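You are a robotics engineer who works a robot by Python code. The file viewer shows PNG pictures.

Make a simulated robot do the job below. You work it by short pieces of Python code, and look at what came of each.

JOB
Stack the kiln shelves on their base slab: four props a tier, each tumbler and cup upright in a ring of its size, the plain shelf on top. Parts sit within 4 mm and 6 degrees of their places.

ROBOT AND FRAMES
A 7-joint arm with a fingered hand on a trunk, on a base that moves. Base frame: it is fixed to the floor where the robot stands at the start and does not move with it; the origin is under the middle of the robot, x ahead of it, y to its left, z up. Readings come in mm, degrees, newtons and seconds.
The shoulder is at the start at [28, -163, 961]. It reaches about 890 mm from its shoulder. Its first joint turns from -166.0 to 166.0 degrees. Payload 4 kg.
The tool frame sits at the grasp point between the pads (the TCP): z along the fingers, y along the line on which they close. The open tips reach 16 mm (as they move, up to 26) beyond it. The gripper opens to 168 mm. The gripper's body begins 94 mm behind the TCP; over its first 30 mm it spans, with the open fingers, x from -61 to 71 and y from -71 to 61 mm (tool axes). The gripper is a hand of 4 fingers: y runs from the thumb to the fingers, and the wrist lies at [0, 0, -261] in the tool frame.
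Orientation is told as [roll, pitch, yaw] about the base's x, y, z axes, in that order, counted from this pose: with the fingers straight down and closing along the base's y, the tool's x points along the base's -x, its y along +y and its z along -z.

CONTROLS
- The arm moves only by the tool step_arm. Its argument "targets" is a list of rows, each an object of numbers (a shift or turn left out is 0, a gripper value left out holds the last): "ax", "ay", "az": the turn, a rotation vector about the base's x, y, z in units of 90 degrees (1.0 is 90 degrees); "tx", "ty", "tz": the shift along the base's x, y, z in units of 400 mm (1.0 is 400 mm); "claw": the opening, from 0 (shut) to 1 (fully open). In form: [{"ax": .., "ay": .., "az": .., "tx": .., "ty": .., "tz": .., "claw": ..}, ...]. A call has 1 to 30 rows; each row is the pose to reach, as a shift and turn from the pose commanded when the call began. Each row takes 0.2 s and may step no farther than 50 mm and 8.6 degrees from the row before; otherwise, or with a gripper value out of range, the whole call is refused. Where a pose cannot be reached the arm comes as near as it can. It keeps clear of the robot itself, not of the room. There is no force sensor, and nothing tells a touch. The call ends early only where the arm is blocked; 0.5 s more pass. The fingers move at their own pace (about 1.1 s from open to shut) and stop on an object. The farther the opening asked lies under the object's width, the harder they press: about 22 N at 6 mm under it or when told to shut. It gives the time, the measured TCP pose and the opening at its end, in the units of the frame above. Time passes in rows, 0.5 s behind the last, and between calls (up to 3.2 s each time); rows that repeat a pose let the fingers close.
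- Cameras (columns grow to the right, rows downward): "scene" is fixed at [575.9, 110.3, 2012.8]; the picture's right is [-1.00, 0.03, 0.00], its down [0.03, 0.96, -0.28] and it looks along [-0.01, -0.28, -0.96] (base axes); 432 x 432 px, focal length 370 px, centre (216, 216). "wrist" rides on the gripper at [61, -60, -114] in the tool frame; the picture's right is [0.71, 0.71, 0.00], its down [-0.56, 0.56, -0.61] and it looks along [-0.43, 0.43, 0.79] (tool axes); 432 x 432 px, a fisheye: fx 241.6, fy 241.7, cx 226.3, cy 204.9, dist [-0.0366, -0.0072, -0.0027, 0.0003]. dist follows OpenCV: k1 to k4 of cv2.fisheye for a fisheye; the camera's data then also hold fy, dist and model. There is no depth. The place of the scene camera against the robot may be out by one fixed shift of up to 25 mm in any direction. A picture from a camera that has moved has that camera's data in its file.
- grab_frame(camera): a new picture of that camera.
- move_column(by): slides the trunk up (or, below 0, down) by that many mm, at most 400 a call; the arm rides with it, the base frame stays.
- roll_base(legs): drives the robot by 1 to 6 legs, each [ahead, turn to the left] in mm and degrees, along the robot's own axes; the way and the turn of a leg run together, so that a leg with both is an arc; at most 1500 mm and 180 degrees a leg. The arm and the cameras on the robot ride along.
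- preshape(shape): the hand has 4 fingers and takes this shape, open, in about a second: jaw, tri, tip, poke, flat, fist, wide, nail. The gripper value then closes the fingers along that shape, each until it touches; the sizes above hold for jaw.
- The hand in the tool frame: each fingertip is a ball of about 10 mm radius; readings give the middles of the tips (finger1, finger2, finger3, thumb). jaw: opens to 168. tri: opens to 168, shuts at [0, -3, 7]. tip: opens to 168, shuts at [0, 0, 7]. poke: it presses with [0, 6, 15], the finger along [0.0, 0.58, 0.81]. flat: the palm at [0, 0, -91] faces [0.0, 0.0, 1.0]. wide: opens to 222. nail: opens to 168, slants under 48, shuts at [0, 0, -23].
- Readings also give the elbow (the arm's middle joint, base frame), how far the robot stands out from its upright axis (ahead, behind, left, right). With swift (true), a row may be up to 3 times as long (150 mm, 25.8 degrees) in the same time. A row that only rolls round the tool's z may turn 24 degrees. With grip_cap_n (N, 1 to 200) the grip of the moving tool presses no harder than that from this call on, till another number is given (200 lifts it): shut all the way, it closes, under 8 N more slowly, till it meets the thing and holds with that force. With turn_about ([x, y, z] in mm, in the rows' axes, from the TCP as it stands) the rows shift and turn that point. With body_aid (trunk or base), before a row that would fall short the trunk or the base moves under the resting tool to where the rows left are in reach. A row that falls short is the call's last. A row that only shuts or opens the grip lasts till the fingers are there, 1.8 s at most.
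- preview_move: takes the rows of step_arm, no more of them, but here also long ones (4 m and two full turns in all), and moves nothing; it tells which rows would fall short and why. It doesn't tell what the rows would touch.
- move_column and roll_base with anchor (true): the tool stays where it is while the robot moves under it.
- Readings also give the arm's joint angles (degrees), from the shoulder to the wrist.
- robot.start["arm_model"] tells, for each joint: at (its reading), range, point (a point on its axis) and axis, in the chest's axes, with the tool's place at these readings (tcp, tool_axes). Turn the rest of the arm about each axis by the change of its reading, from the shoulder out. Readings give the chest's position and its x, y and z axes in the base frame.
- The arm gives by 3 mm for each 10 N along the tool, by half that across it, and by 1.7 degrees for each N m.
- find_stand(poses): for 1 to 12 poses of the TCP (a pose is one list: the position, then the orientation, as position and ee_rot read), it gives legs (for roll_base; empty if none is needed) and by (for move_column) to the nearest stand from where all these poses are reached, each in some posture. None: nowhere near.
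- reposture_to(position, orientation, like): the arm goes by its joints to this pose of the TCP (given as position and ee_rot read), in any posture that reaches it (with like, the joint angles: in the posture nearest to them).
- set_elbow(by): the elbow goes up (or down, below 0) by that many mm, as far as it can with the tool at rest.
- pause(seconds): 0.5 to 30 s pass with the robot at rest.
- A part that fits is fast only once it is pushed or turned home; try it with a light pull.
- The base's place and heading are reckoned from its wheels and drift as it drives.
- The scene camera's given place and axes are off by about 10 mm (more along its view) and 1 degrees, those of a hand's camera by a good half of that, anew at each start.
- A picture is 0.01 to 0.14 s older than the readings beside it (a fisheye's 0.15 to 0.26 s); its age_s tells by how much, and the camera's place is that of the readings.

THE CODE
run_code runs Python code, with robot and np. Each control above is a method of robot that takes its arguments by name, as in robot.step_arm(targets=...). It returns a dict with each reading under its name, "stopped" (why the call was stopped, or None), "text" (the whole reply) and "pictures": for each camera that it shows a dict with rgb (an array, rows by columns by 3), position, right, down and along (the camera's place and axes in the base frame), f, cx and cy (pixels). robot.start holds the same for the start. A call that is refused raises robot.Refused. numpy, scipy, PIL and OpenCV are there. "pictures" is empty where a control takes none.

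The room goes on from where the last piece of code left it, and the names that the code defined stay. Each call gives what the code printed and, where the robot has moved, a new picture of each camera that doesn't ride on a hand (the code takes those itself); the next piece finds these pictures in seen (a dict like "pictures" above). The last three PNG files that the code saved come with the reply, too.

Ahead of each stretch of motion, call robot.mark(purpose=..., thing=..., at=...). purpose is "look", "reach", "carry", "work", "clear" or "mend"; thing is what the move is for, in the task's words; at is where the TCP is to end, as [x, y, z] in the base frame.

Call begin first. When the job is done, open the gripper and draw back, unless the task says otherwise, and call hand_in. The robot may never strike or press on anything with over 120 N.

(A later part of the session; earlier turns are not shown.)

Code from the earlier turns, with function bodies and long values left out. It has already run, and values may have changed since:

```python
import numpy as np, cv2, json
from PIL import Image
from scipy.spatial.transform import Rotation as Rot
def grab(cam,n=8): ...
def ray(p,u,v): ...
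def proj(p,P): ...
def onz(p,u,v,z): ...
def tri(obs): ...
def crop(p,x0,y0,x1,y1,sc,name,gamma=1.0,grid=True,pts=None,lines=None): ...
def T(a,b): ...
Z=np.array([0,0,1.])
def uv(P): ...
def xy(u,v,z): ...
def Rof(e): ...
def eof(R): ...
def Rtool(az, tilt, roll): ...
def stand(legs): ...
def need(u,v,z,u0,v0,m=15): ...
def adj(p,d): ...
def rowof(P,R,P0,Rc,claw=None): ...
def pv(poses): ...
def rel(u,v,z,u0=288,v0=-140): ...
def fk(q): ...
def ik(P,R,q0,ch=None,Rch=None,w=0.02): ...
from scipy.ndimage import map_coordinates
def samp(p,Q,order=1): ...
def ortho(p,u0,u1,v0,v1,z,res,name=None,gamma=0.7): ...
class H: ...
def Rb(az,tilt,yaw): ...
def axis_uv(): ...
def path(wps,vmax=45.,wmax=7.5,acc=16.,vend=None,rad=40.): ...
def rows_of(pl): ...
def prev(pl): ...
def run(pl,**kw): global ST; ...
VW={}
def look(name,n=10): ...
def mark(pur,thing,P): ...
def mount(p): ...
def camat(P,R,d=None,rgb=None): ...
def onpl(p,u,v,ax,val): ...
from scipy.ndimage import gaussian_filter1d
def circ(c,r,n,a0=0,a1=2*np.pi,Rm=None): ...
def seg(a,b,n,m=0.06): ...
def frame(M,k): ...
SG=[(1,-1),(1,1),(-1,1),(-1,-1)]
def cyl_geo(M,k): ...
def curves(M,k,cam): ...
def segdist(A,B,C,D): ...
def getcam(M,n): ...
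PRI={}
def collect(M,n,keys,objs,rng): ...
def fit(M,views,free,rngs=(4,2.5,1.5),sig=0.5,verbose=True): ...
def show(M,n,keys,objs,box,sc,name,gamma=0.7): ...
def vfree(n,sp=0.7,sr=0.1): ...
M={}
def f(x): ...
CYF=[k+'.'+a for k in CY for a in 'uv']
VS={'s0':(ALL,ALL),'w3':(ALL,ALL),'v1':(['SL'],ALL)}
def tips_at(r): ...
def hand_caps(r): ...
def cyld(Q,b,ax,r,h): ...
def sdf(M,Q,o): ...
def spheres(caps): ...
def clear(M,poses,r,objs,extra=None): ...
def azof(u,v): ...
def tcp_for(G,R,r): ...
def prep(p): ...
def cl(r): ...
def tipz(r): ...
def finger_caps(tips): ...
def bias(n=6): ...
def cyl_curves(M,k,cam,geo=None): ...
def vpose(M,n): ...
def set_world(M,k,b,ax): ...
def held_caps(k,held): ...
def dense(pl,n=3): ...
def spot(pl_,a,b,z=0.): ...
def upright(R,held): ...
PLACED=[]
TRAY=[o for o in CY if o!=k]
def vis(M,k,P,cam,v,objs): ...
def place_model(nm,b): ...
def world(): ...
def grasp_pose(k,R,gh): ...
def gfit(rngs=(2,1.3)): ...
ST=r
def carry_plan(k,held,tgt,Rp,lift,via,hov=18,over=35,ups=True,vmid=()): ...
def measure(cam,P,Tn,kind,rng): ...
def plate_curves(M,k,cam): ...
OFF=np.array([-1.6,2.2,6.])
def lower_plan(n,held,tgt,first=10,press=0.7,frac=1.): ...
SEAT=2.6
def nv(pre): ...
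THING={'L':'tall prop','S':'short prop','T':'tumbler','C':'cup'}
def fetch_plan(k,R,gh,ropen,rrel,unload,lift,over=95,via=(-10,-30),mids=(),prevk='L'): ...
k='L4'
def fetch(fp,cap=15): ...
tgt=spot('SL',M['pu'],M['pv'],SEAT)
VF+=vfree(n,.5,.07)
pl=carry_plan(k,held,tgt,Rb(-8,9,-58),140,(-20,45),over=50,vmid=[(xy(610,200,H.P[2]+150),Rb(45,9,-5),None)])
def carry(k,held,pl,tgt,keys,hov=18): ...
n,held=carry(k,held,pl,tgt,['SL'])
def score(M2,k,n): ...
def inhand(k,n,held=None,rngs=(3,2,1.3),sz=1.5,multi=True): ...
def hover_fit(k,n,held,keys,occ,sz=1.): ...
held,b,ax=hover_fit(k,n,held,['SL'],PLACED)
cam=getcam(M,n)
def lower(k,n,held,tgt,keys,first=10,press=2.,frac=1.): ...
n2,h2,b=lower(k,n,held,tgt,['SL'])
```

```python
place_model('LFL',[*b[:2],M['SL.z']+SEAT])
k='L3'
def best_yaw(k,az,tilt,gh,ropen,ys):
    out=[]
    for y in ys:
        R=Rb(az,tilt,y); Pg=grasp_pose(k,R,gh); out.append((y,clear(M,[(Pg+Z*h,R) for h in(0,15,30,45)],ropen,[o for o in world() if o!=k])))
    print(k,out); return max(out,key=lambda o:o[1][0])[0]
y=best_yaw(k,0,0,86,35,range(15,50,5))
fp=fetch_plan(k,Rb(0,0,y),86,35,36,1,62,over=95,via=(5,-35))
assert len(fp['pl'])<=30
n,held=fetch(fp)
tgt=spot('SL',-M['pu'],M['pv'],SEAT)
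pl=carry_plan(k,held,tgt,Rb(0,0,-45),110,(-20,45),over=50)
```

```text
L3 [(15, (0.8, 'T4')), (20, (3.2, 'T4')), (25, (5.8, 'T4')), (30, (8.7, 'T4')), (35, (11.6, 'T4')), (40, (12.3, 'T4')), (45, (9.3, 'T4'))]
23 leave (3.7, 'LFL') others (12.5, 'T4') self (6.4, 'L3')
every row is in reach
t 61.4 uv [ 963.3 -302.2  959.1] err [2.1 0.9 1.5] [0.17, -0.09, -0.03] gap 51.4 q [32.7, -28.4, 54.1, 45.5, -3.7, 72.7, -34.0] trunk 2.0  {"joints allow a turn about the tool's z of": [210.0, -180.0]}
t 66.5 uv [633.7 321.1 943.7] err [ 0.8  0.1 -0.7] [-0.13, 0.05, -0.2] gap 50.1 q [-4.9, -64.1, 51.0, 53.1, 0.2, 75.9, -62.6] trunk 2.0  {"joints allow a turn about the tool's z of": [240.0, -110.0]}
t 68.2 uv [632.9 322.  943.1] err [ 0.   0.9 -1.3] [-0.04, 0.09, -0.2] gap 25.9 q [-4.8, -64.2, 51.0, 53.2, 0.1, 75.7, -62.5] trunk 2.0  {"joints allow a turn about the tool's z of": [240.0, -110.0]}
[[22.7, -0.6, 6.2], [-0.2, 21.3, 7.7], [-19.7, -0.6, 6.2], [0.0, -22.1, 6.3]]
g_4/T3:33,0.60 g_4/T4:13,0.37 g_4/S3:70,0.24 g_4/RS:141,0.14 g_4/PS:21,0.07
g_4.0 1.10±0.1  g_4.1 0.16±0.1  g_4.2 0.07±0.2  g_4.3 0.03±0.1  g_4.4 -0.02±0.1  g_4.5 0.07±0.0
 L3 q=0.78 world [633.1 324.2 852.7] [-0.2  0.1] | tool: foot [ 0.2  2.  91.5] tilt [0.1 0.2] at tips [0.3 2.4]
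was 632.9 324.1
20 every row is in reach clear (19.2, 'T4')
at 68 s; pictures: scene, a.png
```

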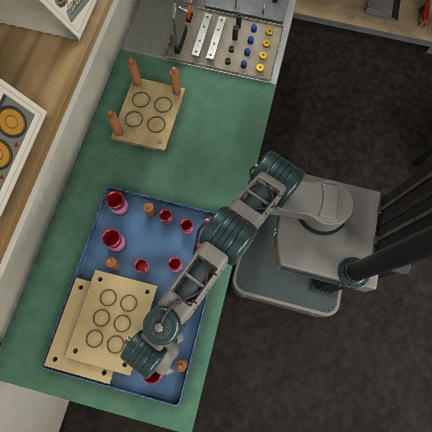

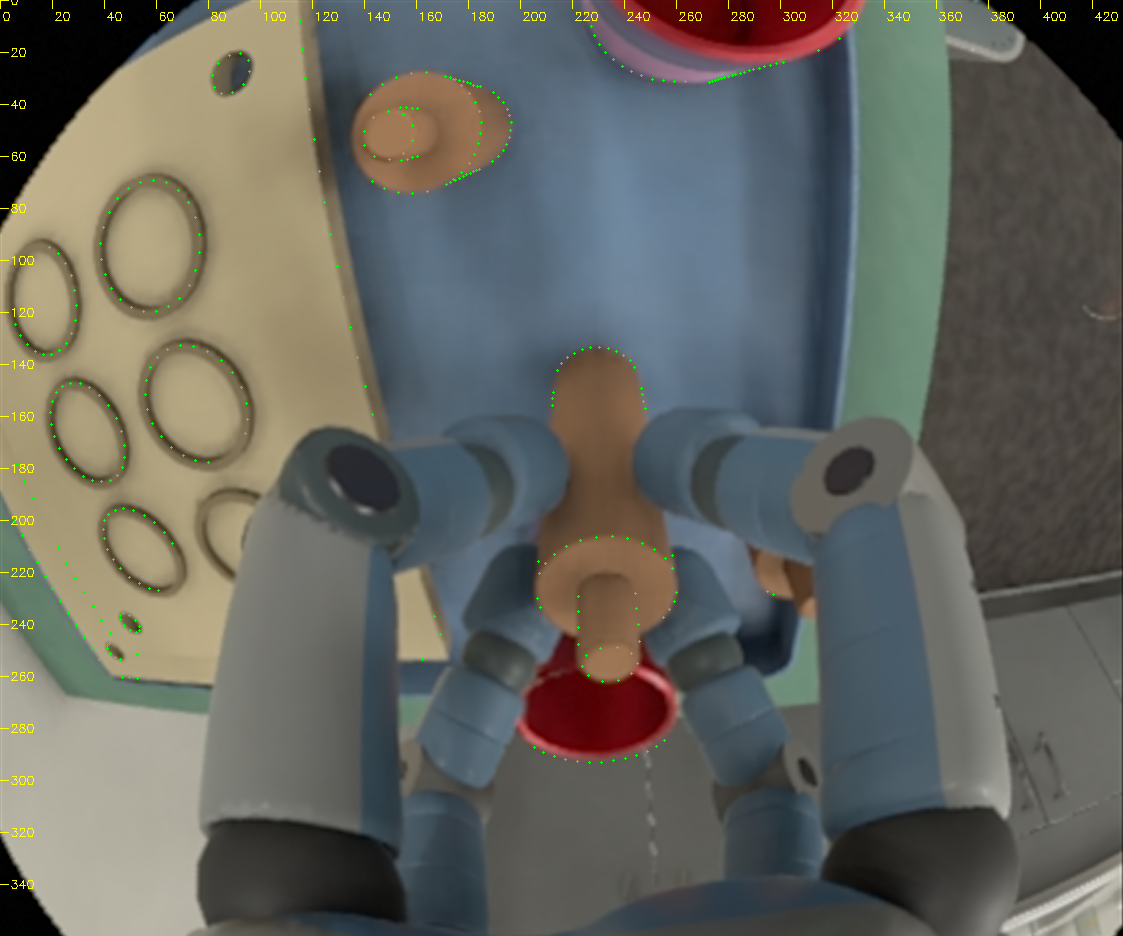

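```python
VS[n]=([o for o in TRAY]+['RS','PS'],TRAY+['RS','PS']); VF+=vfree(n,.7,.07)
n,held=carry(k,held,pl,tgt,['SL'])
Image.open('a.png').save('b.png')
assert inhand.q>0.62
n2,h2,b=lower(k,n,held,tgt,['SL'])
```

```text
t 72.7 uv [ 822.  -300.4  976.8] err [ 0.1  0.4 -0.8] [0.28, 0.18, -0.0] gap 26.5 q [44.1, -42.7, 29.1, 83.7, -1.1, 67.3, -47.0] trunk 2.0  {"joints allow a turn about the tool's z of": [230.0, -130.0]}
[[22.7, -0.6, 6.2], [0.0, 22.1, 6.3], [-19.7, -0.6, 6.2], [0.5, -21.0, 5.6]]
h_5/SL:62,0.13
h_5.0 0.05±0.3  h_5.1 -0.01±0.4  h_5.2 -0.43±0.6  h_5.3 0.04±0.1  h_5.4 -0.01±0.1  h_5.5 -0.06±0.1
 L3 q=0.74 world [ 823.6 -299.   885.2] [0.9 0.1] | tool: foot [-0.3  1.2 91.2] tilt [-0.2  1. ] at tips [-0.6  2.6]
foot-target [ 0.  -0.4 16.6] [ 0.9  0.1 57.3]
5 every row is in reach
t 74.2 uv [ 821.7 -299.2  959.6] err [1.4 1.3 0.6] [0.06, -0.04, 0.0] gap 26.5 q [45.2, -44.1, 29.4, 87.0, -0.9, 62.6, -46.9] trunk 2.0  {"joints allow a turn about the tool's z of": [230.0, -130.0]}
[[22.7, -0.6, 6.2], [0.0, 22.1, 6.3], [-19.7, -0.6, 6.2], [0.5, -21.0, 5.6]]
d_6/SL:59,0.11
d_6.0 -0.32±0.3  d_6.1 -0.91±0.4  d_6.2 -0.55±0.6  d_6.3 0.02±0.1  d_6.4 -0.00±0.1  d_6.5 -0.05±0.1
 L3 q=0.80 world [ 824.  -298.5  868. ] [ 0.2 -0.1] | tool: foot [ 0.6  0.9 90.9] tilt [-0.7  1.1] at tips [-0.4  2.5]
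foot-target [ 0.4  0.1 -0.6] [ 0.2 -0.1 57.3]
at 74 s; pictures: scene, b.png, a.png
```

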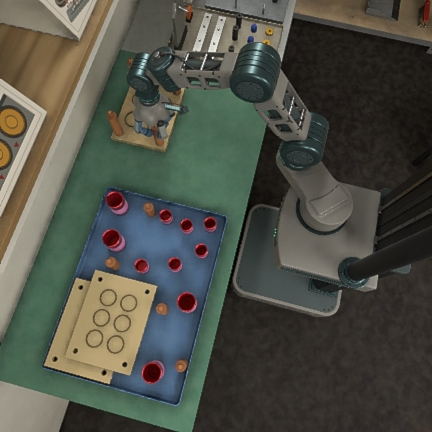

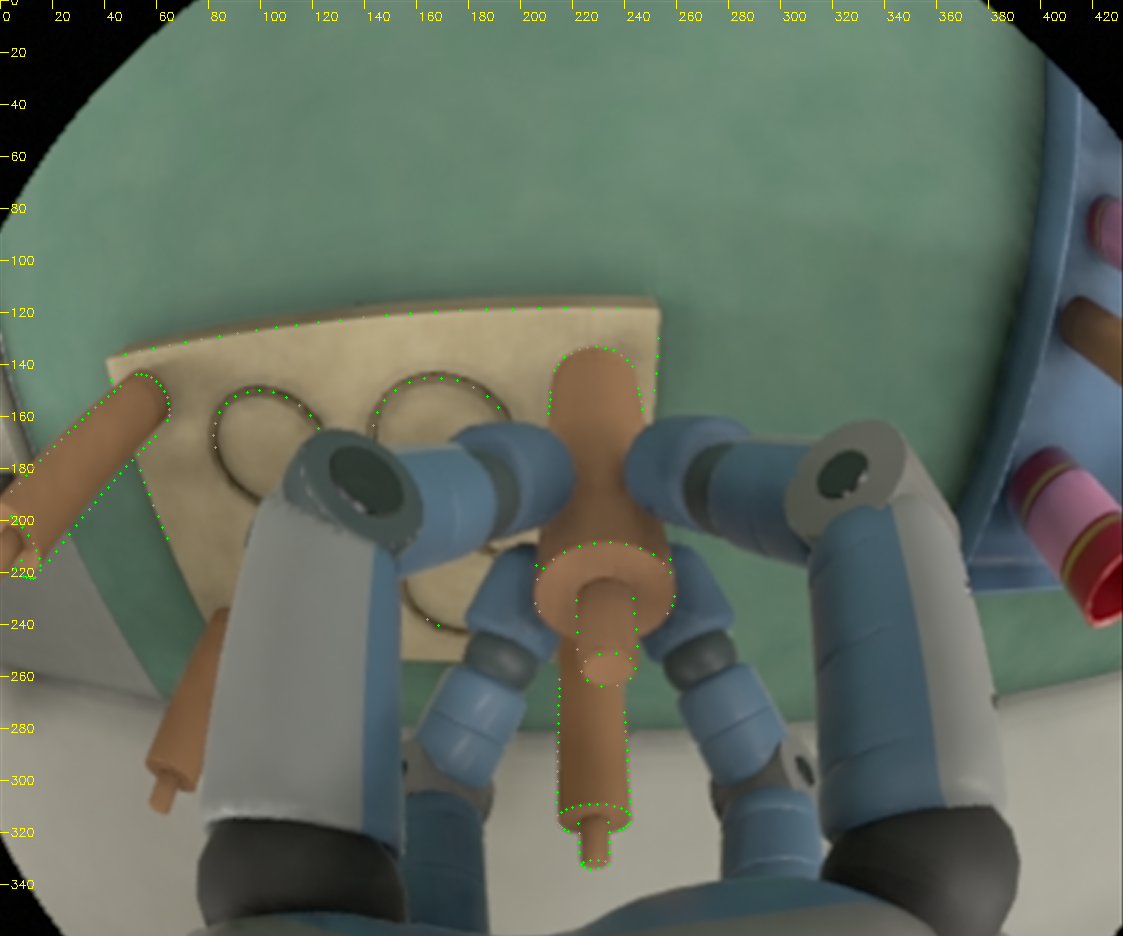

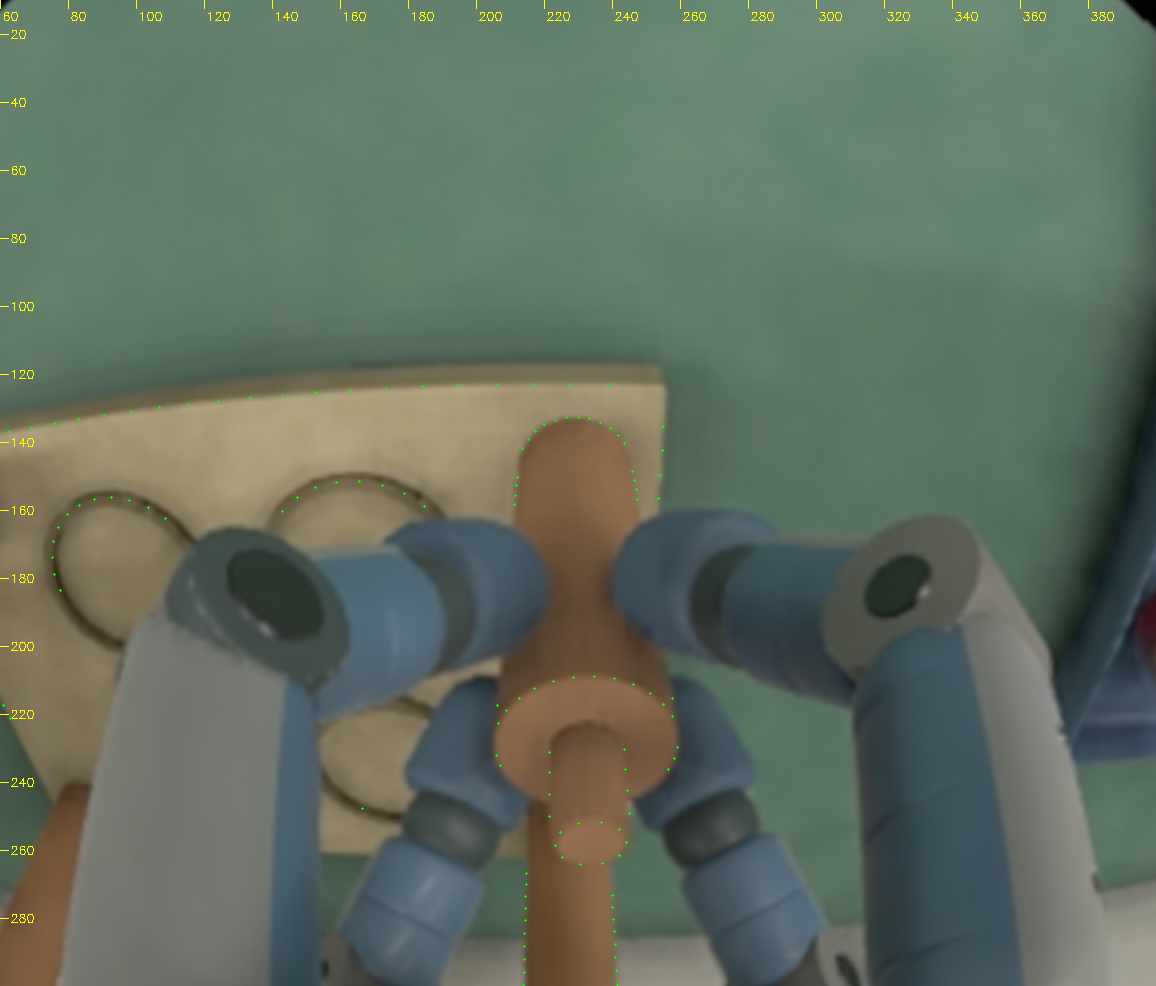

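```python
place_model('LNL',[*b[:2],M['SL.z']+SEAT])
VS['h1']=(['SL'],[]); VS['h_2']=(['SL','LFR','LNR'],['LFR','LNR']); VS['d_3']=(['SL','LFR','LNR'],['LFR','LNR']); VS[n]=(['SL','LFR','LNR','LFL'],['LFR','LNR','LFL'])
for q in('h_2','d_3',n): VF+=vfree(q,.7,.07)
CYF+=[a+'.'+c for a in('LFR','LNR','LFL') for c in 'uv']
gfit((2.5,1.5,1.3))
for a,sg in zip(('LFR','LFL','LNL','LNR'),SG): print(a,np.array([M[a+'.u'],M[a+'.v']])-uv(spot('SL',sg[0]*M['pu'],sg[1]*M['pv']))[:2])
RG={nm:spot('SL',a*M['SL.ru'],b_*M['SL.rv'],SEAT) for nm,(a,b_) in zip(('FR','FL','NL','NR'),SG)}
M2=dict(M); occ=list(PLACED)
for nm,tilt,az in(('FR',9,-16),('FL',6,-8),('NR',0,0),('NL',0,0)):
    out=[]
    for y in range(-110,-15,10):
        R=Rb(az,tilt,y); P=RG[nm]+74*Z-R@OFF; out.append((y,)+clear(M2,[(P+Z*h,R) for h in(0,15,30,45)],42,occ))
    print(nm,uv(RG[nm]),out); q=uv(RG[nm]); M2['T'+nm+'.u'],M2['T'+nm+'.v'],M2['T'+nm+'.z']=q; occ.append('T'+nm)
for k in('T1','T2','T3','T4'):
    az=azof(M[k+'.u'],M[k+'.v'])+10; best_yaw(k,az,6,74,45,range(int(az)-90,int(az)+1,10))
```

```text
cam [2.02, -4.43, 3.09, 0.15, -0.12, 0.7] [np.float64(0.5), np.float64(0.5), np.float64(0.5)] [('SL.u', 893.0), ('SL.v', -402.7), ('SL.z', 866.3), ('SL.a', -1.2), ('floor', 852.9), ('RS.z', 890.0), ('PS.z', 877.6), ('L.h', 104.5), ('S.h', 59.0)]
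LFR [ 0.4 -0.1]
LFL [-0.2  0.2]
LNL [1.1 0.6]
LNR [-1.2  0.5]
FR [ 932.3 -443.7  868.9] [(-110, 23.0, 'LFR'), (-100, 19.7, 'LFR'), (-90, 12.9, 'LFR'), (-80, 5.4, 'LFR'), (-70, -0.6, 'LFR'), (-60, -3.1, 'LFR'), (-50, -1.5, 'LFR'), (-40, 3.7, 'LFR'), (-30, 10.9, 'LFR'), (-20, 19.1, 'LFR')]
FL [ 934.  -363.3  868.9] [(-110, -5.1, 'LFL'), (-100, -1.8, 'TFR'), (-90, -3.8, 'TFR'), (-80, -2.8, 'TFR'), (-70, 1.0, 'TFR'), (-60, 6.8, 'TFR'), (-50, 0.8, 'LFL'), (-40, -4.7, 'LFL'), (-30, -6.1, 'LFL'), (-20, -2.6, 'LFL')]
NR [ 852.1 -442.   868.9] [(-110, -6.8, 'LNR'), (-100, -3.1, 'TFR'), (-90, -3.7, 'TFR'), (-80, -1.3, 'TFR'), (-70, 3.7, 'TFR'), (-60, 10.3, 'LNR'), (-50, 1.0, 'LNR'), (-40, -7.1, 'LNR'), (-30, -11.8, 'LNR'), (-20, -9.7, 'LNR')]
NL [ 853.7 -361.7  868.9] [(-110, 0.3, 'TFL'), (-100, -3.1, 'TFL'), (-90, -4.3, 'TNR'), (-80, -6.2, 'LNL'), (-70, -11.1, 'LNL'), (-60, -9.7, 'LNL'), (-50, -3.0, 'LNL'), (-40, 5.8, 'LNL'), (-30, 6.7, 'TNR'), (-20, -0.6, 'TNR')]
T1 [(-70, (28.2, 'S1')), (-60, (32.7, 'S1')), (-50, (39.0, 'S1')), (-40, (45.6, 'S1')), (-30, (38.4, 'S1')), (-20, (32.5, 'S1')), (-10, (28.3, 'S1')), (0, (26.5, 'S1')), (10, (27.2, 'S1')), (20, (30.5, 'S1'))]
T2 [(-59, (10.3, 'S2')), (-49, (15.6, 'S2')), (-39, (22.2, 'S2')), (-29, (21.1, 'S2')), (-19, (15.5, 'S2')), (-9, (9.1, 'S2')), (1, (4.9, 'S2')), (11, (4.1, 'S2')), (21, (7.2, 'S2')), (31, (11.4, 'S2'))]
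T3 [(-33, (24.9, 'S3')), (-23, (30.9, 'S3')), (-13, (28.5, 'S3')), (-3, (22.7, 'S3')), (7, (18.0, 'S3')), (17, (14.6, 'S3')), (27, (12.4, 'S3')), (37, (13.5, 'S3')), (47, (17.6, 'S3')), (57, (22.0, 'S3'))]
T4 [(-24, (23.9, 'S4')), (-14, (22.2, 'S4')), (-4, (15.3, 'S4')), (6, (10.0, 'S4')), (16, (6.3, 'S4')), (26, (6.2, 'S4')), (36, (8.6, 'S4')), (46, (13.5, 'S4')), (56, (20.1, 'S4')), (66, (27.6, 'S4'))]
at 74 s; pictures: none, as the robot has not moved
```

```python
k='T4'; OFF=np.array([-1.5,1.8,6.])
fp=fetch_plan(k,Rb(64,9,58),75,45,36,1,62,over=80,via=(5,-35))
assert len(fp['pl'])<=30
n,held=fetch(fp,cap=12)
crop(VW[n],140,80,330,290,6,'b.png',0.8,pts=np.concatenate([proj(getcam(M,n),c[0]) for c in curves(inhand.M,k,getcam(M,n))]))
```

```text
23 leave (5.8, 'LNL') others (20.5, 'S4') self (4.3, 'T4')
every row is in reach
t 75.3 uv [ 820.7 -298.8  958.3] err [ 0.3  1.8 -0.7] [0.06, -0.04, 0.0] gap 53.6 q [45.2, -44.1, 29.4, 87.1, -0.8, 62.5, -46.9] trunk 2.0  {"joints allow a turn about the tool's z of": [230.0, -130.0]}
t 80.3 uv [642.9 388.2 932.5] err [ 0.9  0.6 -0.6] [-0.2, 0.15, -0.03] gap 69.1 q [-16.6, -52.8, 50.8, 56.6, 1.4, 64.0, -81.5] trunk 2.0  {"joints allow a turn about the tool's z of": [250.0, -90.0]}
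t 82.1 uv [642.9 388.1 932.6] err [ 0.9  0.5 -0.5] [-0.2, 0.15, -0.03] gap 46.0 q [-16.6, -52.8, 50.8, 56.5, 1.3, 64.1, -81.4] trunk 2.0  {"joints allow a turn about the tool's z of": [250.0, -90.0]}
[[33.5, 0.6, 7.0], [0.1, 32.0, 7.2], [-31.7, -0.2, 5.5], [0.4, -30.9, 6.8]]
g_7/S4:21,0.13 g_7/RS:98,0.27 g_7/PS:22,0.16
g_7.0 0.85±0.1  g_7.1 0.19±0.1  g_7.2 -0.13±0.2  g_7.3 -0.02±0.1  g_7.4 0.05±0.1  g_7.5 -0.11±0.0
 T4 q=0.59 world [642.2 390.  853.1] [ 0.2 -0.2] | tool: foot [11.9  0.6 78.6] tilt [-8.5  0.6] at tips [1.  1.4]
was 641.9 391.0
at 82 s; pictures: scene, a.png, b.png
```

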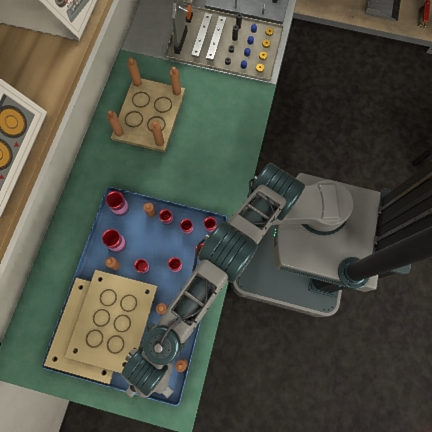

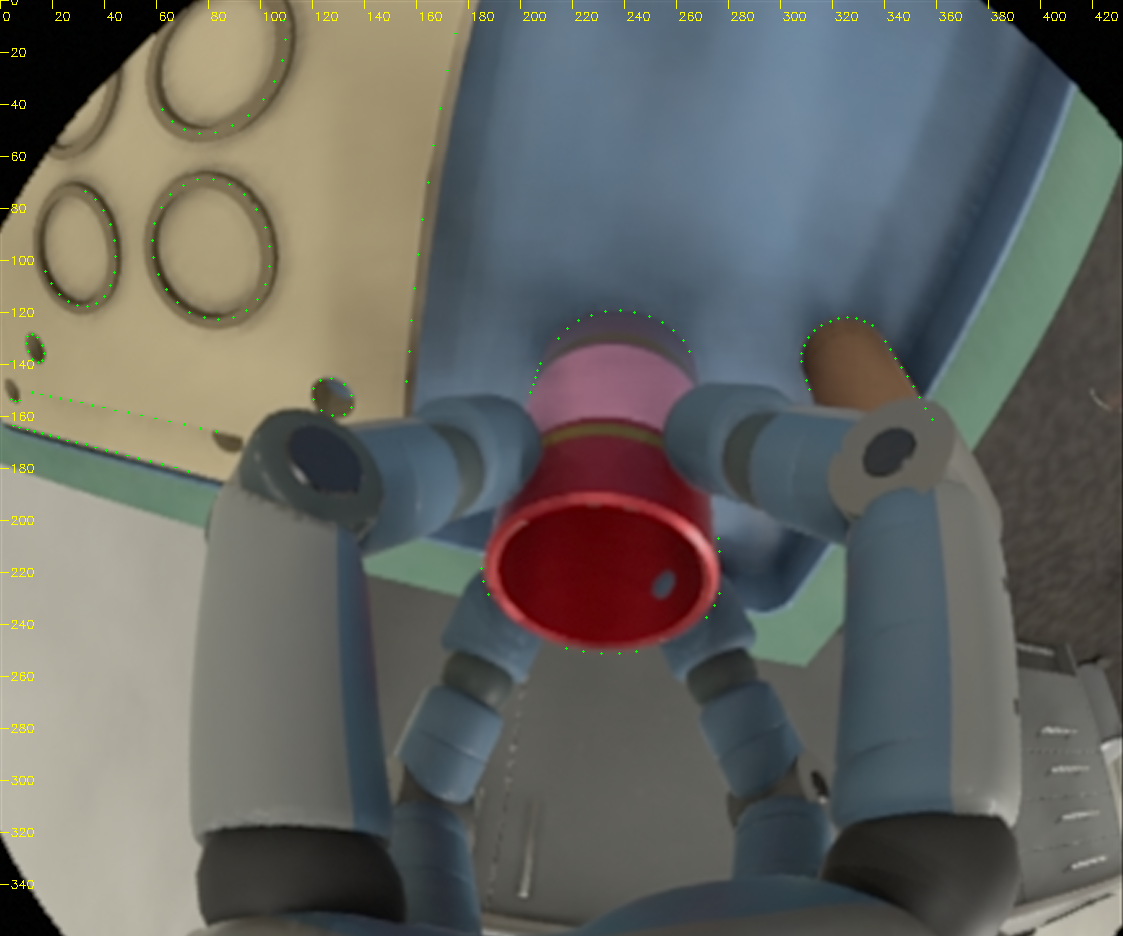

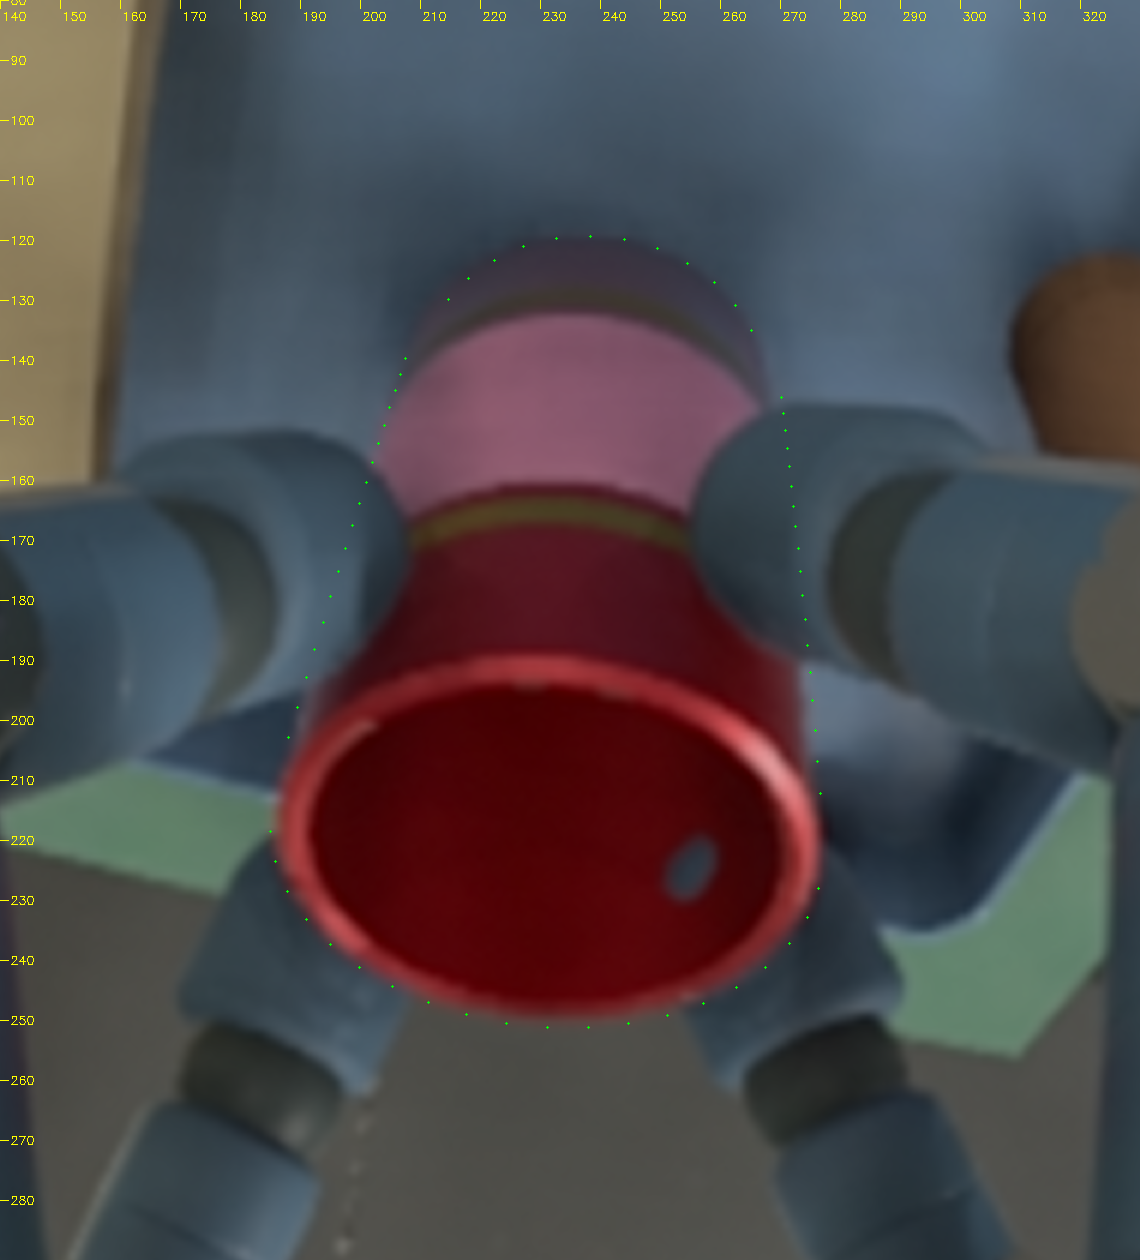

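```python
def hit(cam,u,v,b,r):
    d=ray(cam,u,v); o=cam['position']-b; A_=d[:2]@d[:2]; B_=o[:2]@d[:2]; C_=o[:2]@o[:2]-r*r; t=(-B_-np.sqrt(B_*B_-A_*C_))/A_; return (o+t*d)[2]
cam=getcam(M,n); b0=cyl_geo(inhand.M,k)[0]
print([round(hit(cam,*q,b0,25.5),1) for q in[(235,119.5),(234,132),(231,160.5),(229,189)]])
cam=getcam(M,'v4'); crop(VW['v4'],295,10,415,160,8,'a.png',0.8)
b0=cyl_geo(M,'C6')[0]; d=cam['position']-b0; d[2]=0; d/=np.linalg.norm(d)
zs_=np.arange(0,47,1.); I=samp(VW['v4'],proj(cam,b0+18.3*d+zs_[:,None]*Z)); print([(int(z),*I[i].round().astype(int).tolist()) for i,z in enumerate(zs_)])
```

```text
[np.float64(2.2), np.float64(24.6), np.float64(61.5), np.float64(87.2)]
[(0, 39, 38, 50), (1, 33, 27, 38), (2, 32, 22, 32), (3, 33, 20, 28), (4, 35, 20, 27), (5, 37, 22, 27), (6, 40, 25, 28), (7, 43, 29, 29), (8, 47, 31, 32), (9, 50, 33, 35), (10, 57, 36, 42), (11, 66, 40, 51), (12, 74, 45, 60), (13, 79, 48, 65), (14, 83, 49, 69), (15, 84, 50, 70), (16, 86, 50, 70), (17, 87, 51, 71), (18, 88, 51, 72), (19, 89, 52, 72), (20, 89, 52, 73), (21, 90, 53, 73), (22, 89, 52, 73), (23, 89, 52, 72), (24, 89, 52, 73), (25, 89, 52, 73), (26, 90, 52, 73), (27, 90, 53, 73), (28, 88, 51, 69), (29, 79, 45, 58), (30, 69, 39, 46), (31, 62, 35, 35), (32, 61, 37, 32), (33, 61, 36, 30), (34, 57, 29, 25), (35, 55, 21, 22), (36, 54, 16, 21), (37, 55, 14, 22), (38, 56, 13, 23), (39, 57, 13, 23), (40, 58, 13, 22), (41, 60, 12, 21), (42, 63, 11, 20), (43, 73, 14, 22), (44, 84, 19, 24), (45, 91, 23, 27), (46, 89, 23, 26)]
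at 82 s; pictures: a.png
```

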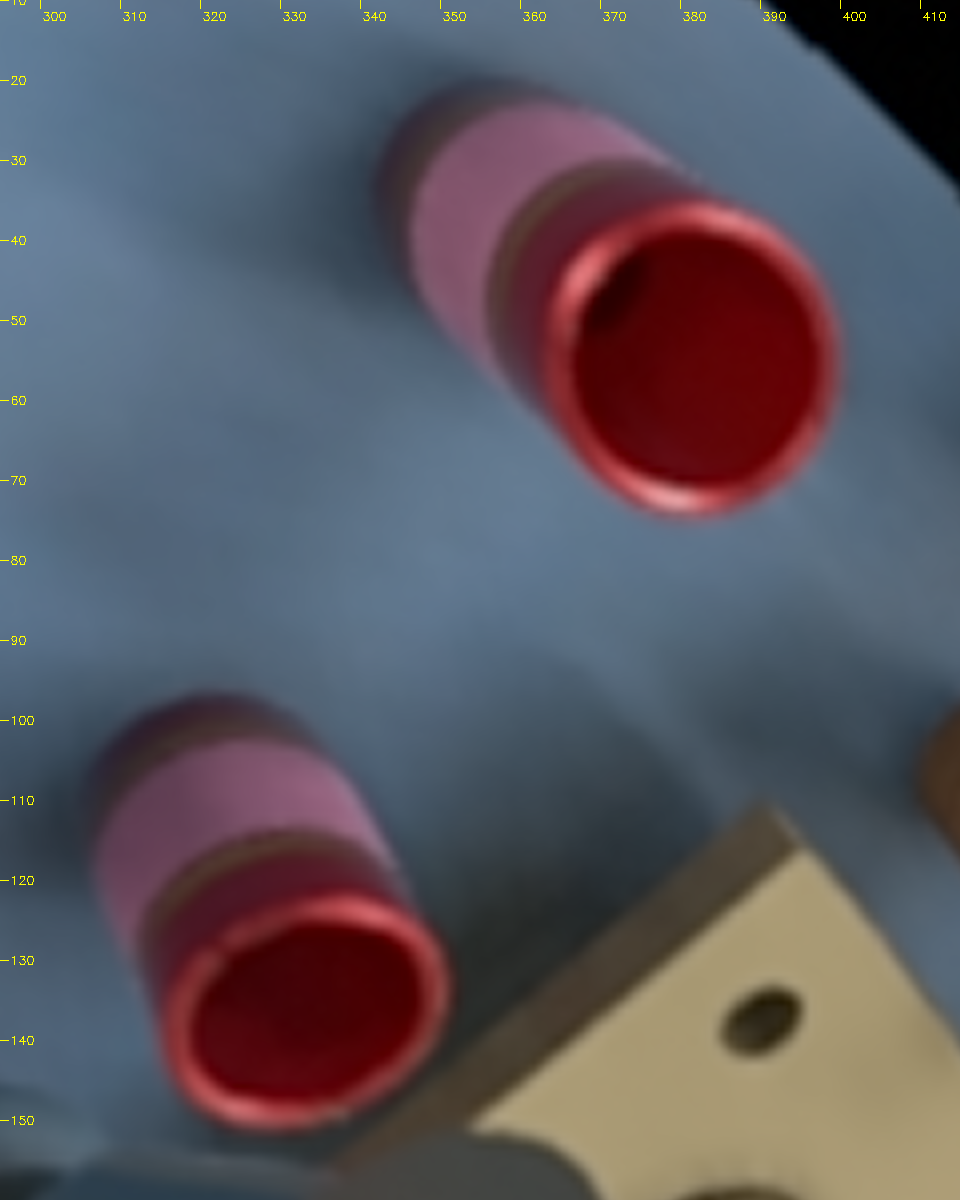

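```python
_measure2=measure
def measure(cam,P,Tn,kind,rng):
    if kind!='b': return _measure2(cam,P,Tn,kind,rng)
    q=proj(cam,P); t=proj(cam,P+0.5*Tn)-q; t/=np.linalg.norm(t,axis=1)[:,None]+1e-9; n=np.c_[-t[:,1],t[:,0]]
    o=np.arange(-rng-5,rng+5.01,0.25); G=q[:,None,None]+n[:,None,None]*o[None,:,None,None]+t[:,None,None]*np.array([-.7,0,.7])[None,None,:,None]
    I=map_coordinates(cam['spl'][0],[G[...,1],G[...,0]],order=3,prefilter=False,mode='nearest').mean(2)
    sg=np.clip(1.0*241/np.linalg.norm(P.mean(0)-cam['position']),1.,1.8)
    S=-gaussian_filter1d(I,sg*4,axis=1,order=2)*16*sg*sg*1.5; Sw=S*np.exp(-0.5*(o/(rng*.9))**2); Sw[:,abs(o)>rng]=-1
    i=Sw.argmax(1); j=np.arange(len(P))
    for _ in range(3): i=np.clip(i+(S[j,i+1]>S[j,i])-(S[j,i-1]>S[j,i]).astype(int),2,len(o)-3)
    a,b,c=S[j,i-1],S[j,i],S[j,i+1]; ok=(b>=a)&(b>=c)&(b>3)
    return q+n*(o[i]+0.25*0.5*(a-c)/np.minimum(a-2*b+c,-1e-9))[:,None],n,ok,b
_cyl=cyl_curves
def cyl_curves(M,k,cam,geo=None):
    t=k[0]
    if t in 'LS': return _cyl(M,k,cam,geo)
    b,ax,r,h=cyl_geo(M,k); d=cam['position']-b; d=d-(d@ax)*ax; D=np.linalg.norm(d); e1=d/D; e2=np.cross(ax,e1); Rm=np.stack([e1,e2,ax],1); a=np.arccos(min(r/D,0.999))
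    if cam.get('model')!='fisheye': return [circ(b+h*ax,r+M[t+'.bs'],20,a*1.1,2*np.pi-a*1.1,Rm)+('c',0.3)]+[circ(b+h*ax,M[t+'.rr'],20,0,2*np.pi,Rm)+('b',0.3)]
    w=0.8 if D>r*1.8 else 0.01
    out=[circ(b+h*ax,M[t+'.rr'],32,0,2*np.pi,Rm)+('b',0.7)]
    out+=[circ(b+M[t+'.b0']*ax,r,16,-a*.85,a*.85,Rm)+('e',w),circ(b+M[t+'.b1']*ax,r,16,-a*.85,a*.85,Rm)+('e',w)]
    out+=[seg(b+r*(np.cos(a)*e1+sg*np.sin(a)*e2)+M[t+'.b0']*ax,b+r*(np.cos(a)*e1+sg*np.sin(a)*e2)+M[t+'.b1']*ax,6,0.1)+('e',w*.6) for sg in(-1,1)]
    return out
M.update({'T.r':25.7,'C.r':18.4,'T.rr':24.6,'C.rr':17.5,'T.h':87,'C.h':44,'T.b0':24,'T.b1':61.5,'C.b0':11,'C.b1':29.3,'T.bs':2.5,'C.bs':2.5})
for q in('T.bs','C.bs'): PRI[q]=(2.5,2)
DIM=['floor','C.h','T.h','S.h','L.h','P.r','C.r','T.r','C.bs','T.bs','P.ph','P.pr','P.pr2','T.rr','C.rr','T.b0','T.b1','C.b0','C.b1']
VS[n]=(TRAY+['RS','PS'],TRAY+['RS','PS']); VF+=vfree(n,.7,.07)
gfit((2.5,1.5,1.3)); print([(d,round(M[d],2)) for d in DIM])
held=inhand(k,n,held); VW[n]['held']=(k,held); print(M[k+'.u'],M[k+'.v'],M['floor'])
show(inhand.M,n,[k],[],(140,80,330,290),5,'b.png',0.8); show(M,'v4',TRAY,TRAY,(100,0,432,240),3.5,'a.png')
```

```text
cam [1.99, -4.68, 2.94, 0.15, -0.11, 0.72] [np.float64(0.4), np.float64(0.5), np.float64(0.5)] [('SL.u', 892.8), ('SL.v', -402.8), ('SL.z', 866.5), ('SL.a', -1.2), ('floor', 852.8), ('RS.z', 890.0), ('PS.z', 877.7), ('L.h', 104.7), ('S.h', 59.1)]
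[('floor', 852.83), ('C.h', 45.37), ('T.h', 87.92), ('S.h', 59.13), ('L.h', 104.66), ('P.r', 15.04), ('C.r', 18.71), ('T.r', 26.4), ('C.bs', 3.52), ('T.bs', 2.55), ('P.ph', 20.22), ('P.pr', 5.23), ('P.pr2', 5.96), ('T.rr', 24.69), ('C.rr', 17.42), ('T.b0', 25.84), ('T.b1', 61.79), ('C.b0', 12.35), ('C.b1', 31.37)]
 T4 q=0.90 world [643.1 390.9 852.7] [-0.8 -0.3] | tool: foot [10.5  0.2 79.3] tilt [-7.9  1.4] at tips [0.2 2. ]
642.0050093218641 390.66422938478524 852.8331935707278
at 82 s; pictures: b.png, a.png
```

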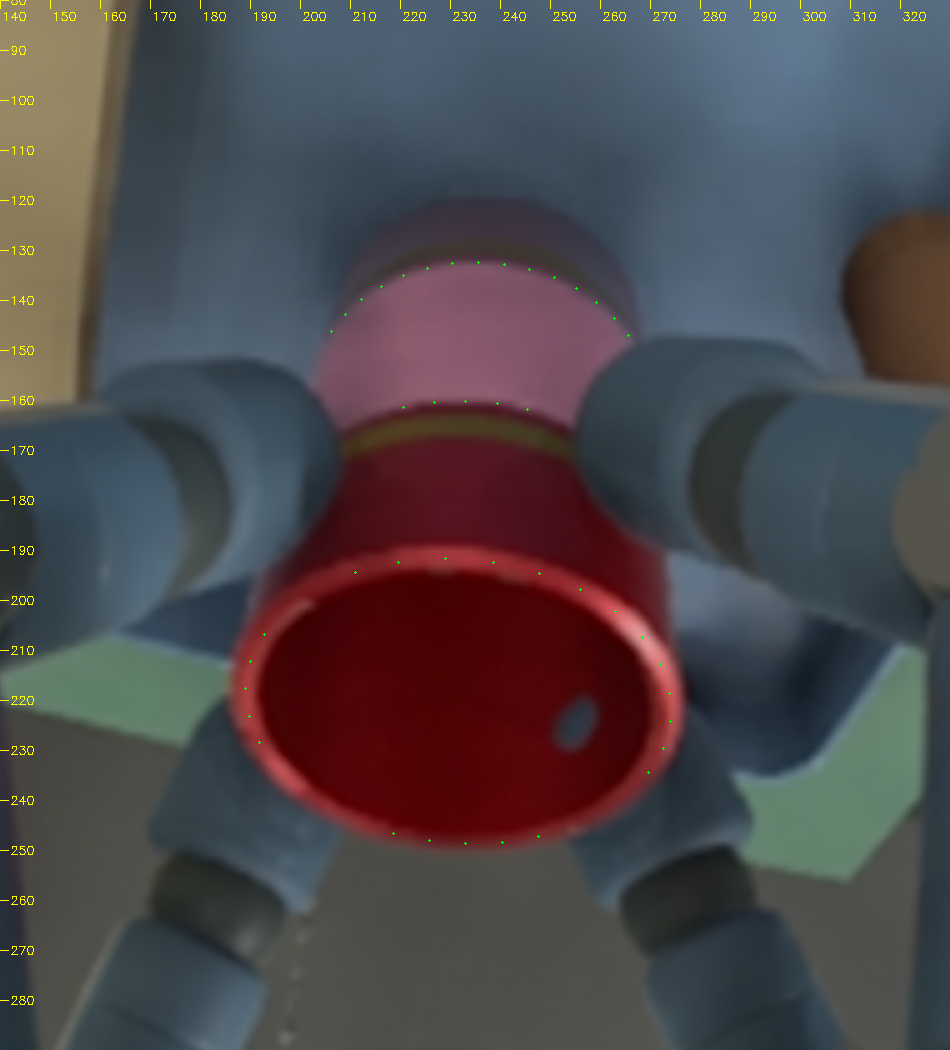

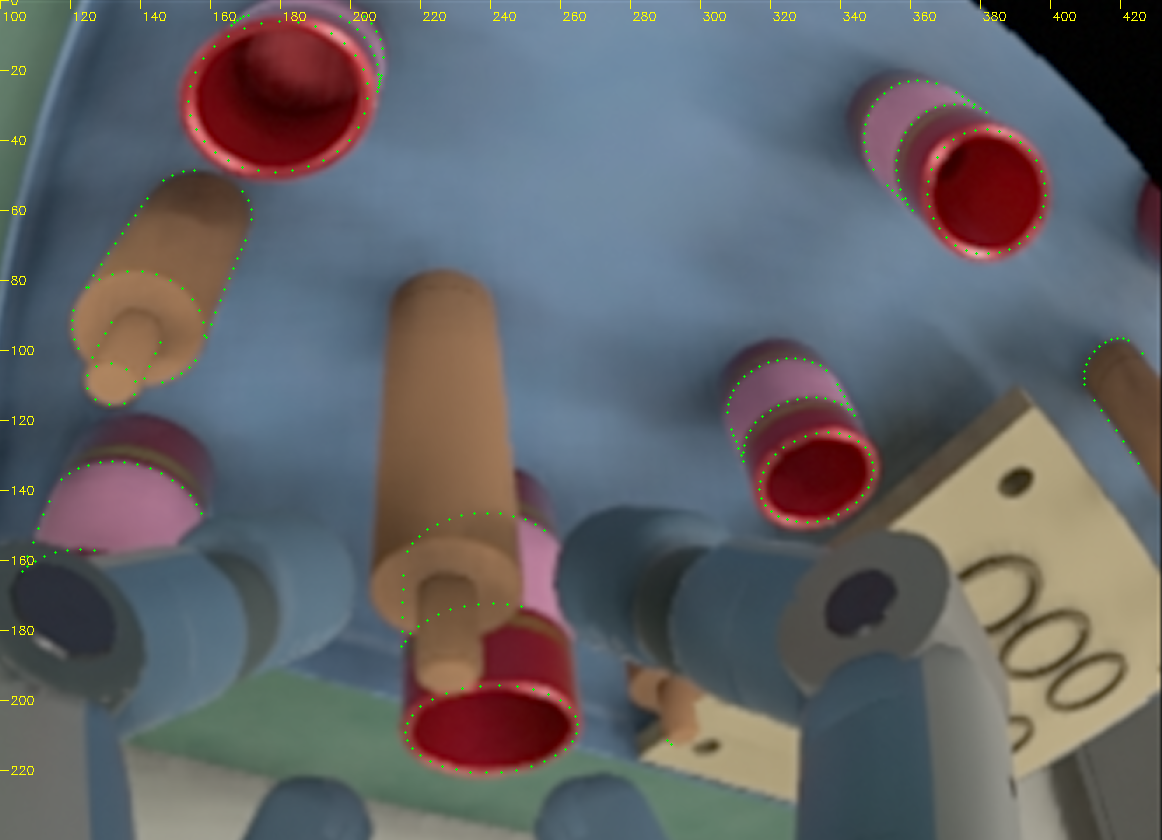

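```python
RG={nm:spot('SL',a*M['SL.ru'],b_*M['SL.rv'],SEAT) for nm,(a,b_) in zip(('FR','FL','NL','NR'),SG)}
tgt=RG['FR']; Rp=Rb(-15,9,-21)
pl=carry_plan(k,held,tgt,Rp,105,(-5,15),hov=14,over=62,vmid=[(xy(885,-210,1045),Rb(0,9,-6),None),(xy(897,-330,1038),Rp,None)])
assert clear(M,dense(pl)[2:],33,world(),held_caps(k,held))[0]>10
n,held=carry(k,held,pl,tgt,['SL']+PLACED,hov=14)
```

```text
26 every row is in reach clear (16.1, 'SL')
t 87.8 uv [ 933.  -447.   963.3] err [ 2.4 -1.   0.8] [-0.07, 0.0, 0.04] gap 46.0 q [34.3, -15.0, 54.5, 43.5, -5.2, 74.1, -84.8] trunk 2.0  {"joints allow a turn about the tool's z of": [260.0, -120.0]}
[[33.5, 0.6, 7.0], [0.1, 32.0, 7.2], [-31.7, -0.2, 5.5], [0.4, -30.9, 6.8]]
h_8/SL:113,0.16 h_8/LNR:22,0.26 h_8/LFR:22,0.35 h_8/LNL:21,0.73
h_8.0 -0.82±0.2  h_8.1 -0.48±0.2  h_8.2 -1.10±0.2  h_8.3 -0.06±0.1  h_8.4 -0.05±0.1  h_8.5 -0.19±0.1
 T4 q=0.71 world [ 934.2 -446.5  882.8] [-0.5  0.7] | tool: foot [ 9.2 -0.3 79.5] tilt [-7.3  1.8] at tips [-0.2  2.1]
foot-target [ 2.1 -2.7 13.7] [-0.5  0.7 57.3]
at 88 s; pictures: scene, a.png
```

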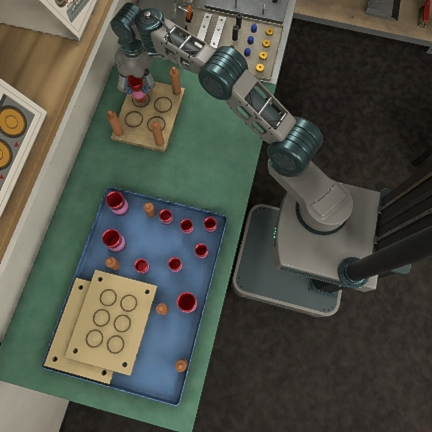

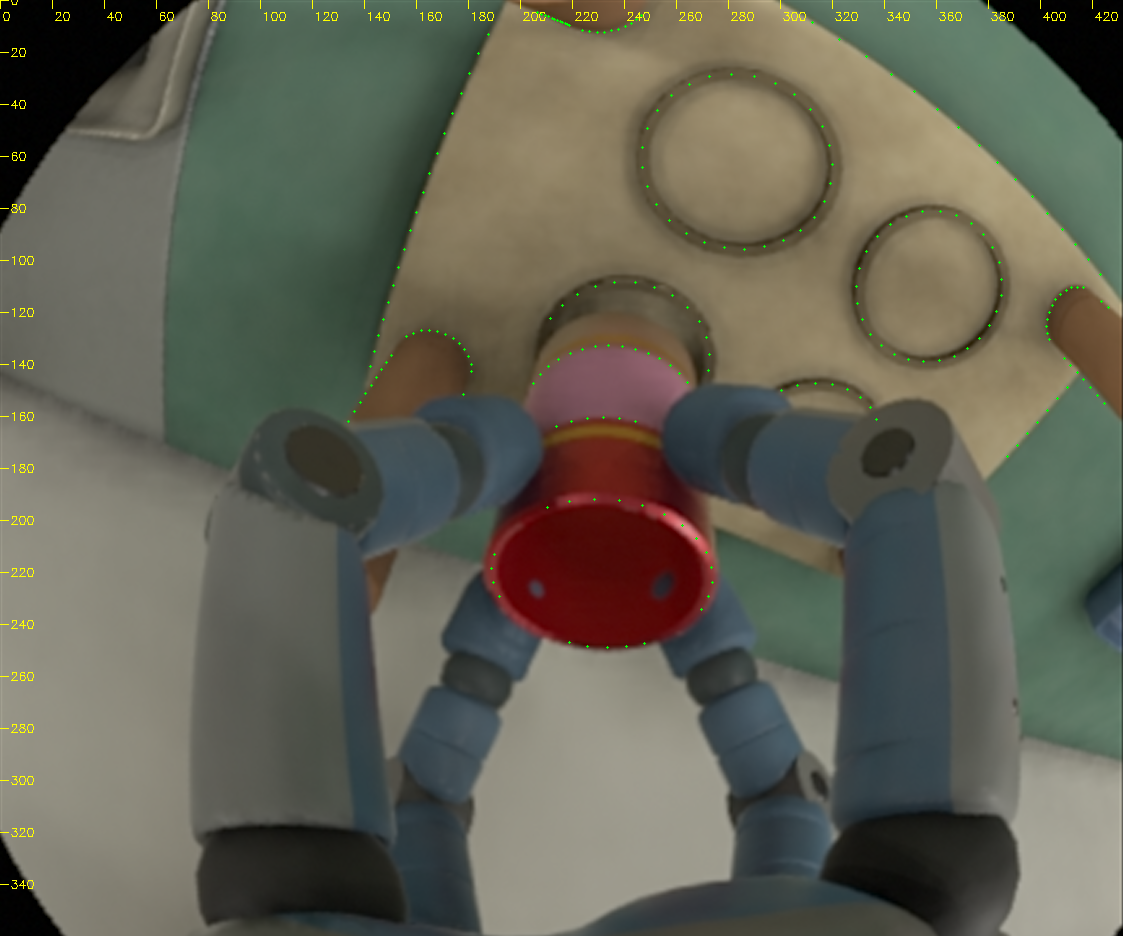

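```python
n2,h2,b=lower(k,n,held,tgt,['SL']+PLACED,first=5,press=1.3)
```

```text
4 every row is in reach
t 89.1 uv [ 930.2 -443.3  948.8] err [1.  0.9 1.3] [-0.11, 0.01, -0.01] gap 46.3 q [34.6, -15.3, 55.2, 44.9, -5.8, 72.5, -84.1] trunk 2.0  {"joints allow a turn about the tool's z of": [260.0, -120.0]}
[[33.5, 0.6, 7.0], [0.1, 32.0, 7.2], [-31.7, -0.2, 5.5], [0.4, -30.9, 6.8]]
d_9/SL:109,0.22 d_9/LNR:20,0.34 d_9/LFR:18,0.43 d_9/LNL:18,0.77
d_9.0 -0.23±0.1  d_9.1 -1.93±0.2  d_9.2 -1.04±0.2  d_9.3 -0.08±0.1  d_9.4 -0.09±0.1  d_9.5 -0.22±0.1
 T4 q=0.65 world [ 933.1 -444.9  868.1] [-0.2  1. ] | tool: foot [ 8.4 -1.2 79.7] tilt [-6.8  2.6] at tips [-0.4  2.2]
foot-target [ 0.9 -1.1 -1. ] [-0.2  1.  57.3]
at 89 s; pictures: scene, a.png
```

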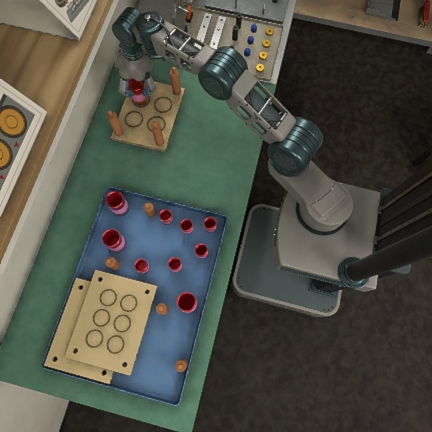

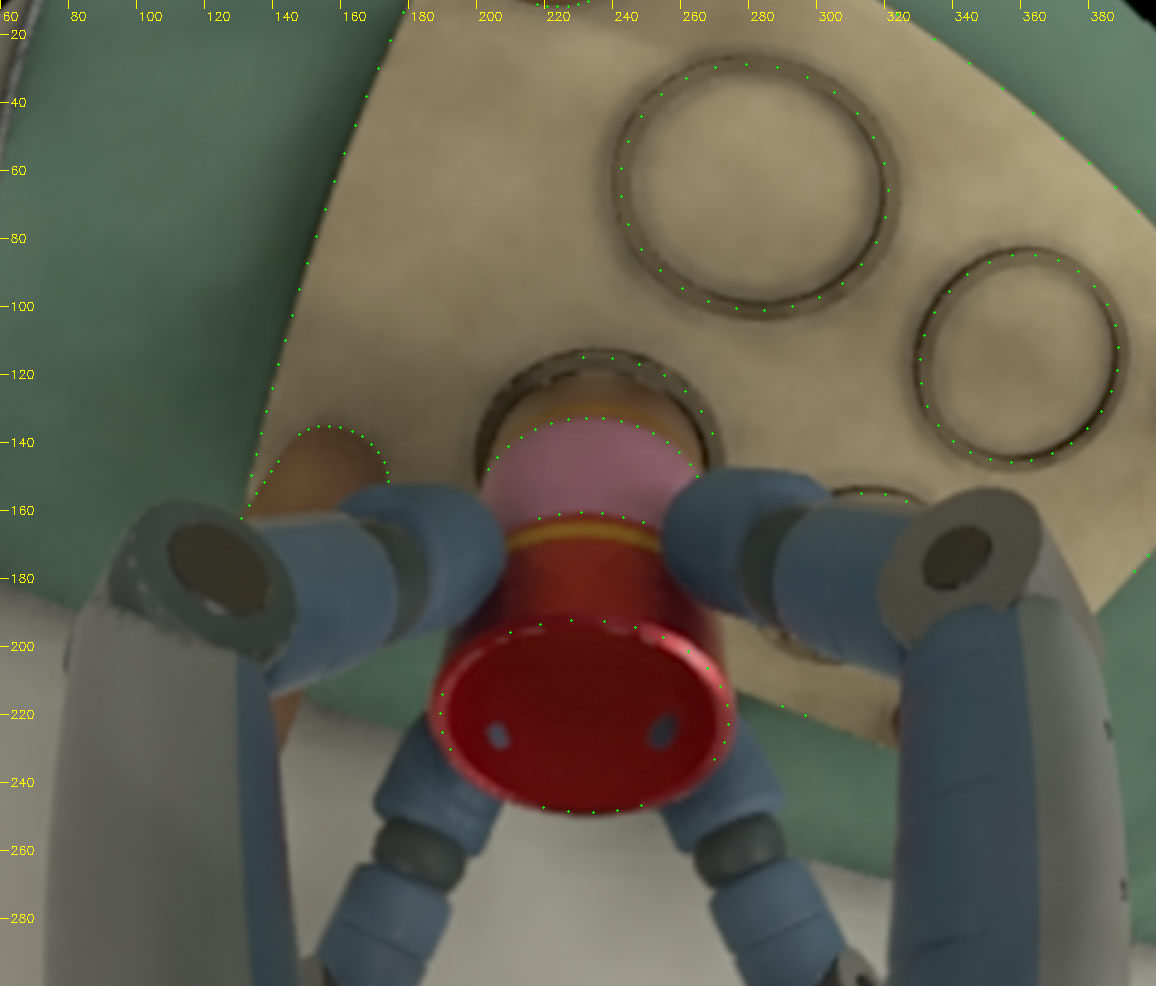

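```python
place_model('TFR',[*b[:2],M['SL.z']+SEAT])
k='T2'
fp=fetch_plan(k,Rb(26,6,26-52),75,45,43,1,88,over=75,via=(0,-35),prevk='T')
```

```text
19 leave (1.5, 'TFR') others (19.2, 'S2') self (4.7, 'T2')
would fall short: row 4, 5 (row 4: the arm can't take that pose from this posture; short by 7.0 mm and 0.0 degrees; another posture of the arm reaches the last pose; with body_aid the robot looks for a place from which the rows are in reach)
at 89 s; pictures: scene
```

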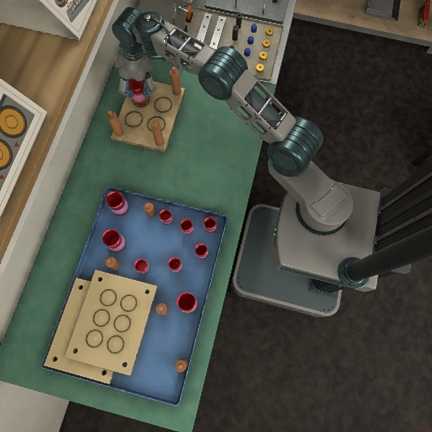

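```python
_hc=hand_caps
def hand_caps(r):
    o=np.array([OFF[0],OFF[1],0]); return [(a+o,b+o,c) for a,b,c in _hc(r)]
fp=fetch_plan(k,Rb(26,6,26-52),75,45,43,1,40,over=75,via=(0,-35),prevk='T',mids=[(xy(895,-400,1030),Rb(-8,10,-21),None),(xy(880,-250,1035),Rb(0,9,-22),None)])
```

```text
18 leave (3.0, 'TFR') others (20.1, 'S2') self (6.5, 'T2')
every row is in reach
at 89 s; pictures: scene
```

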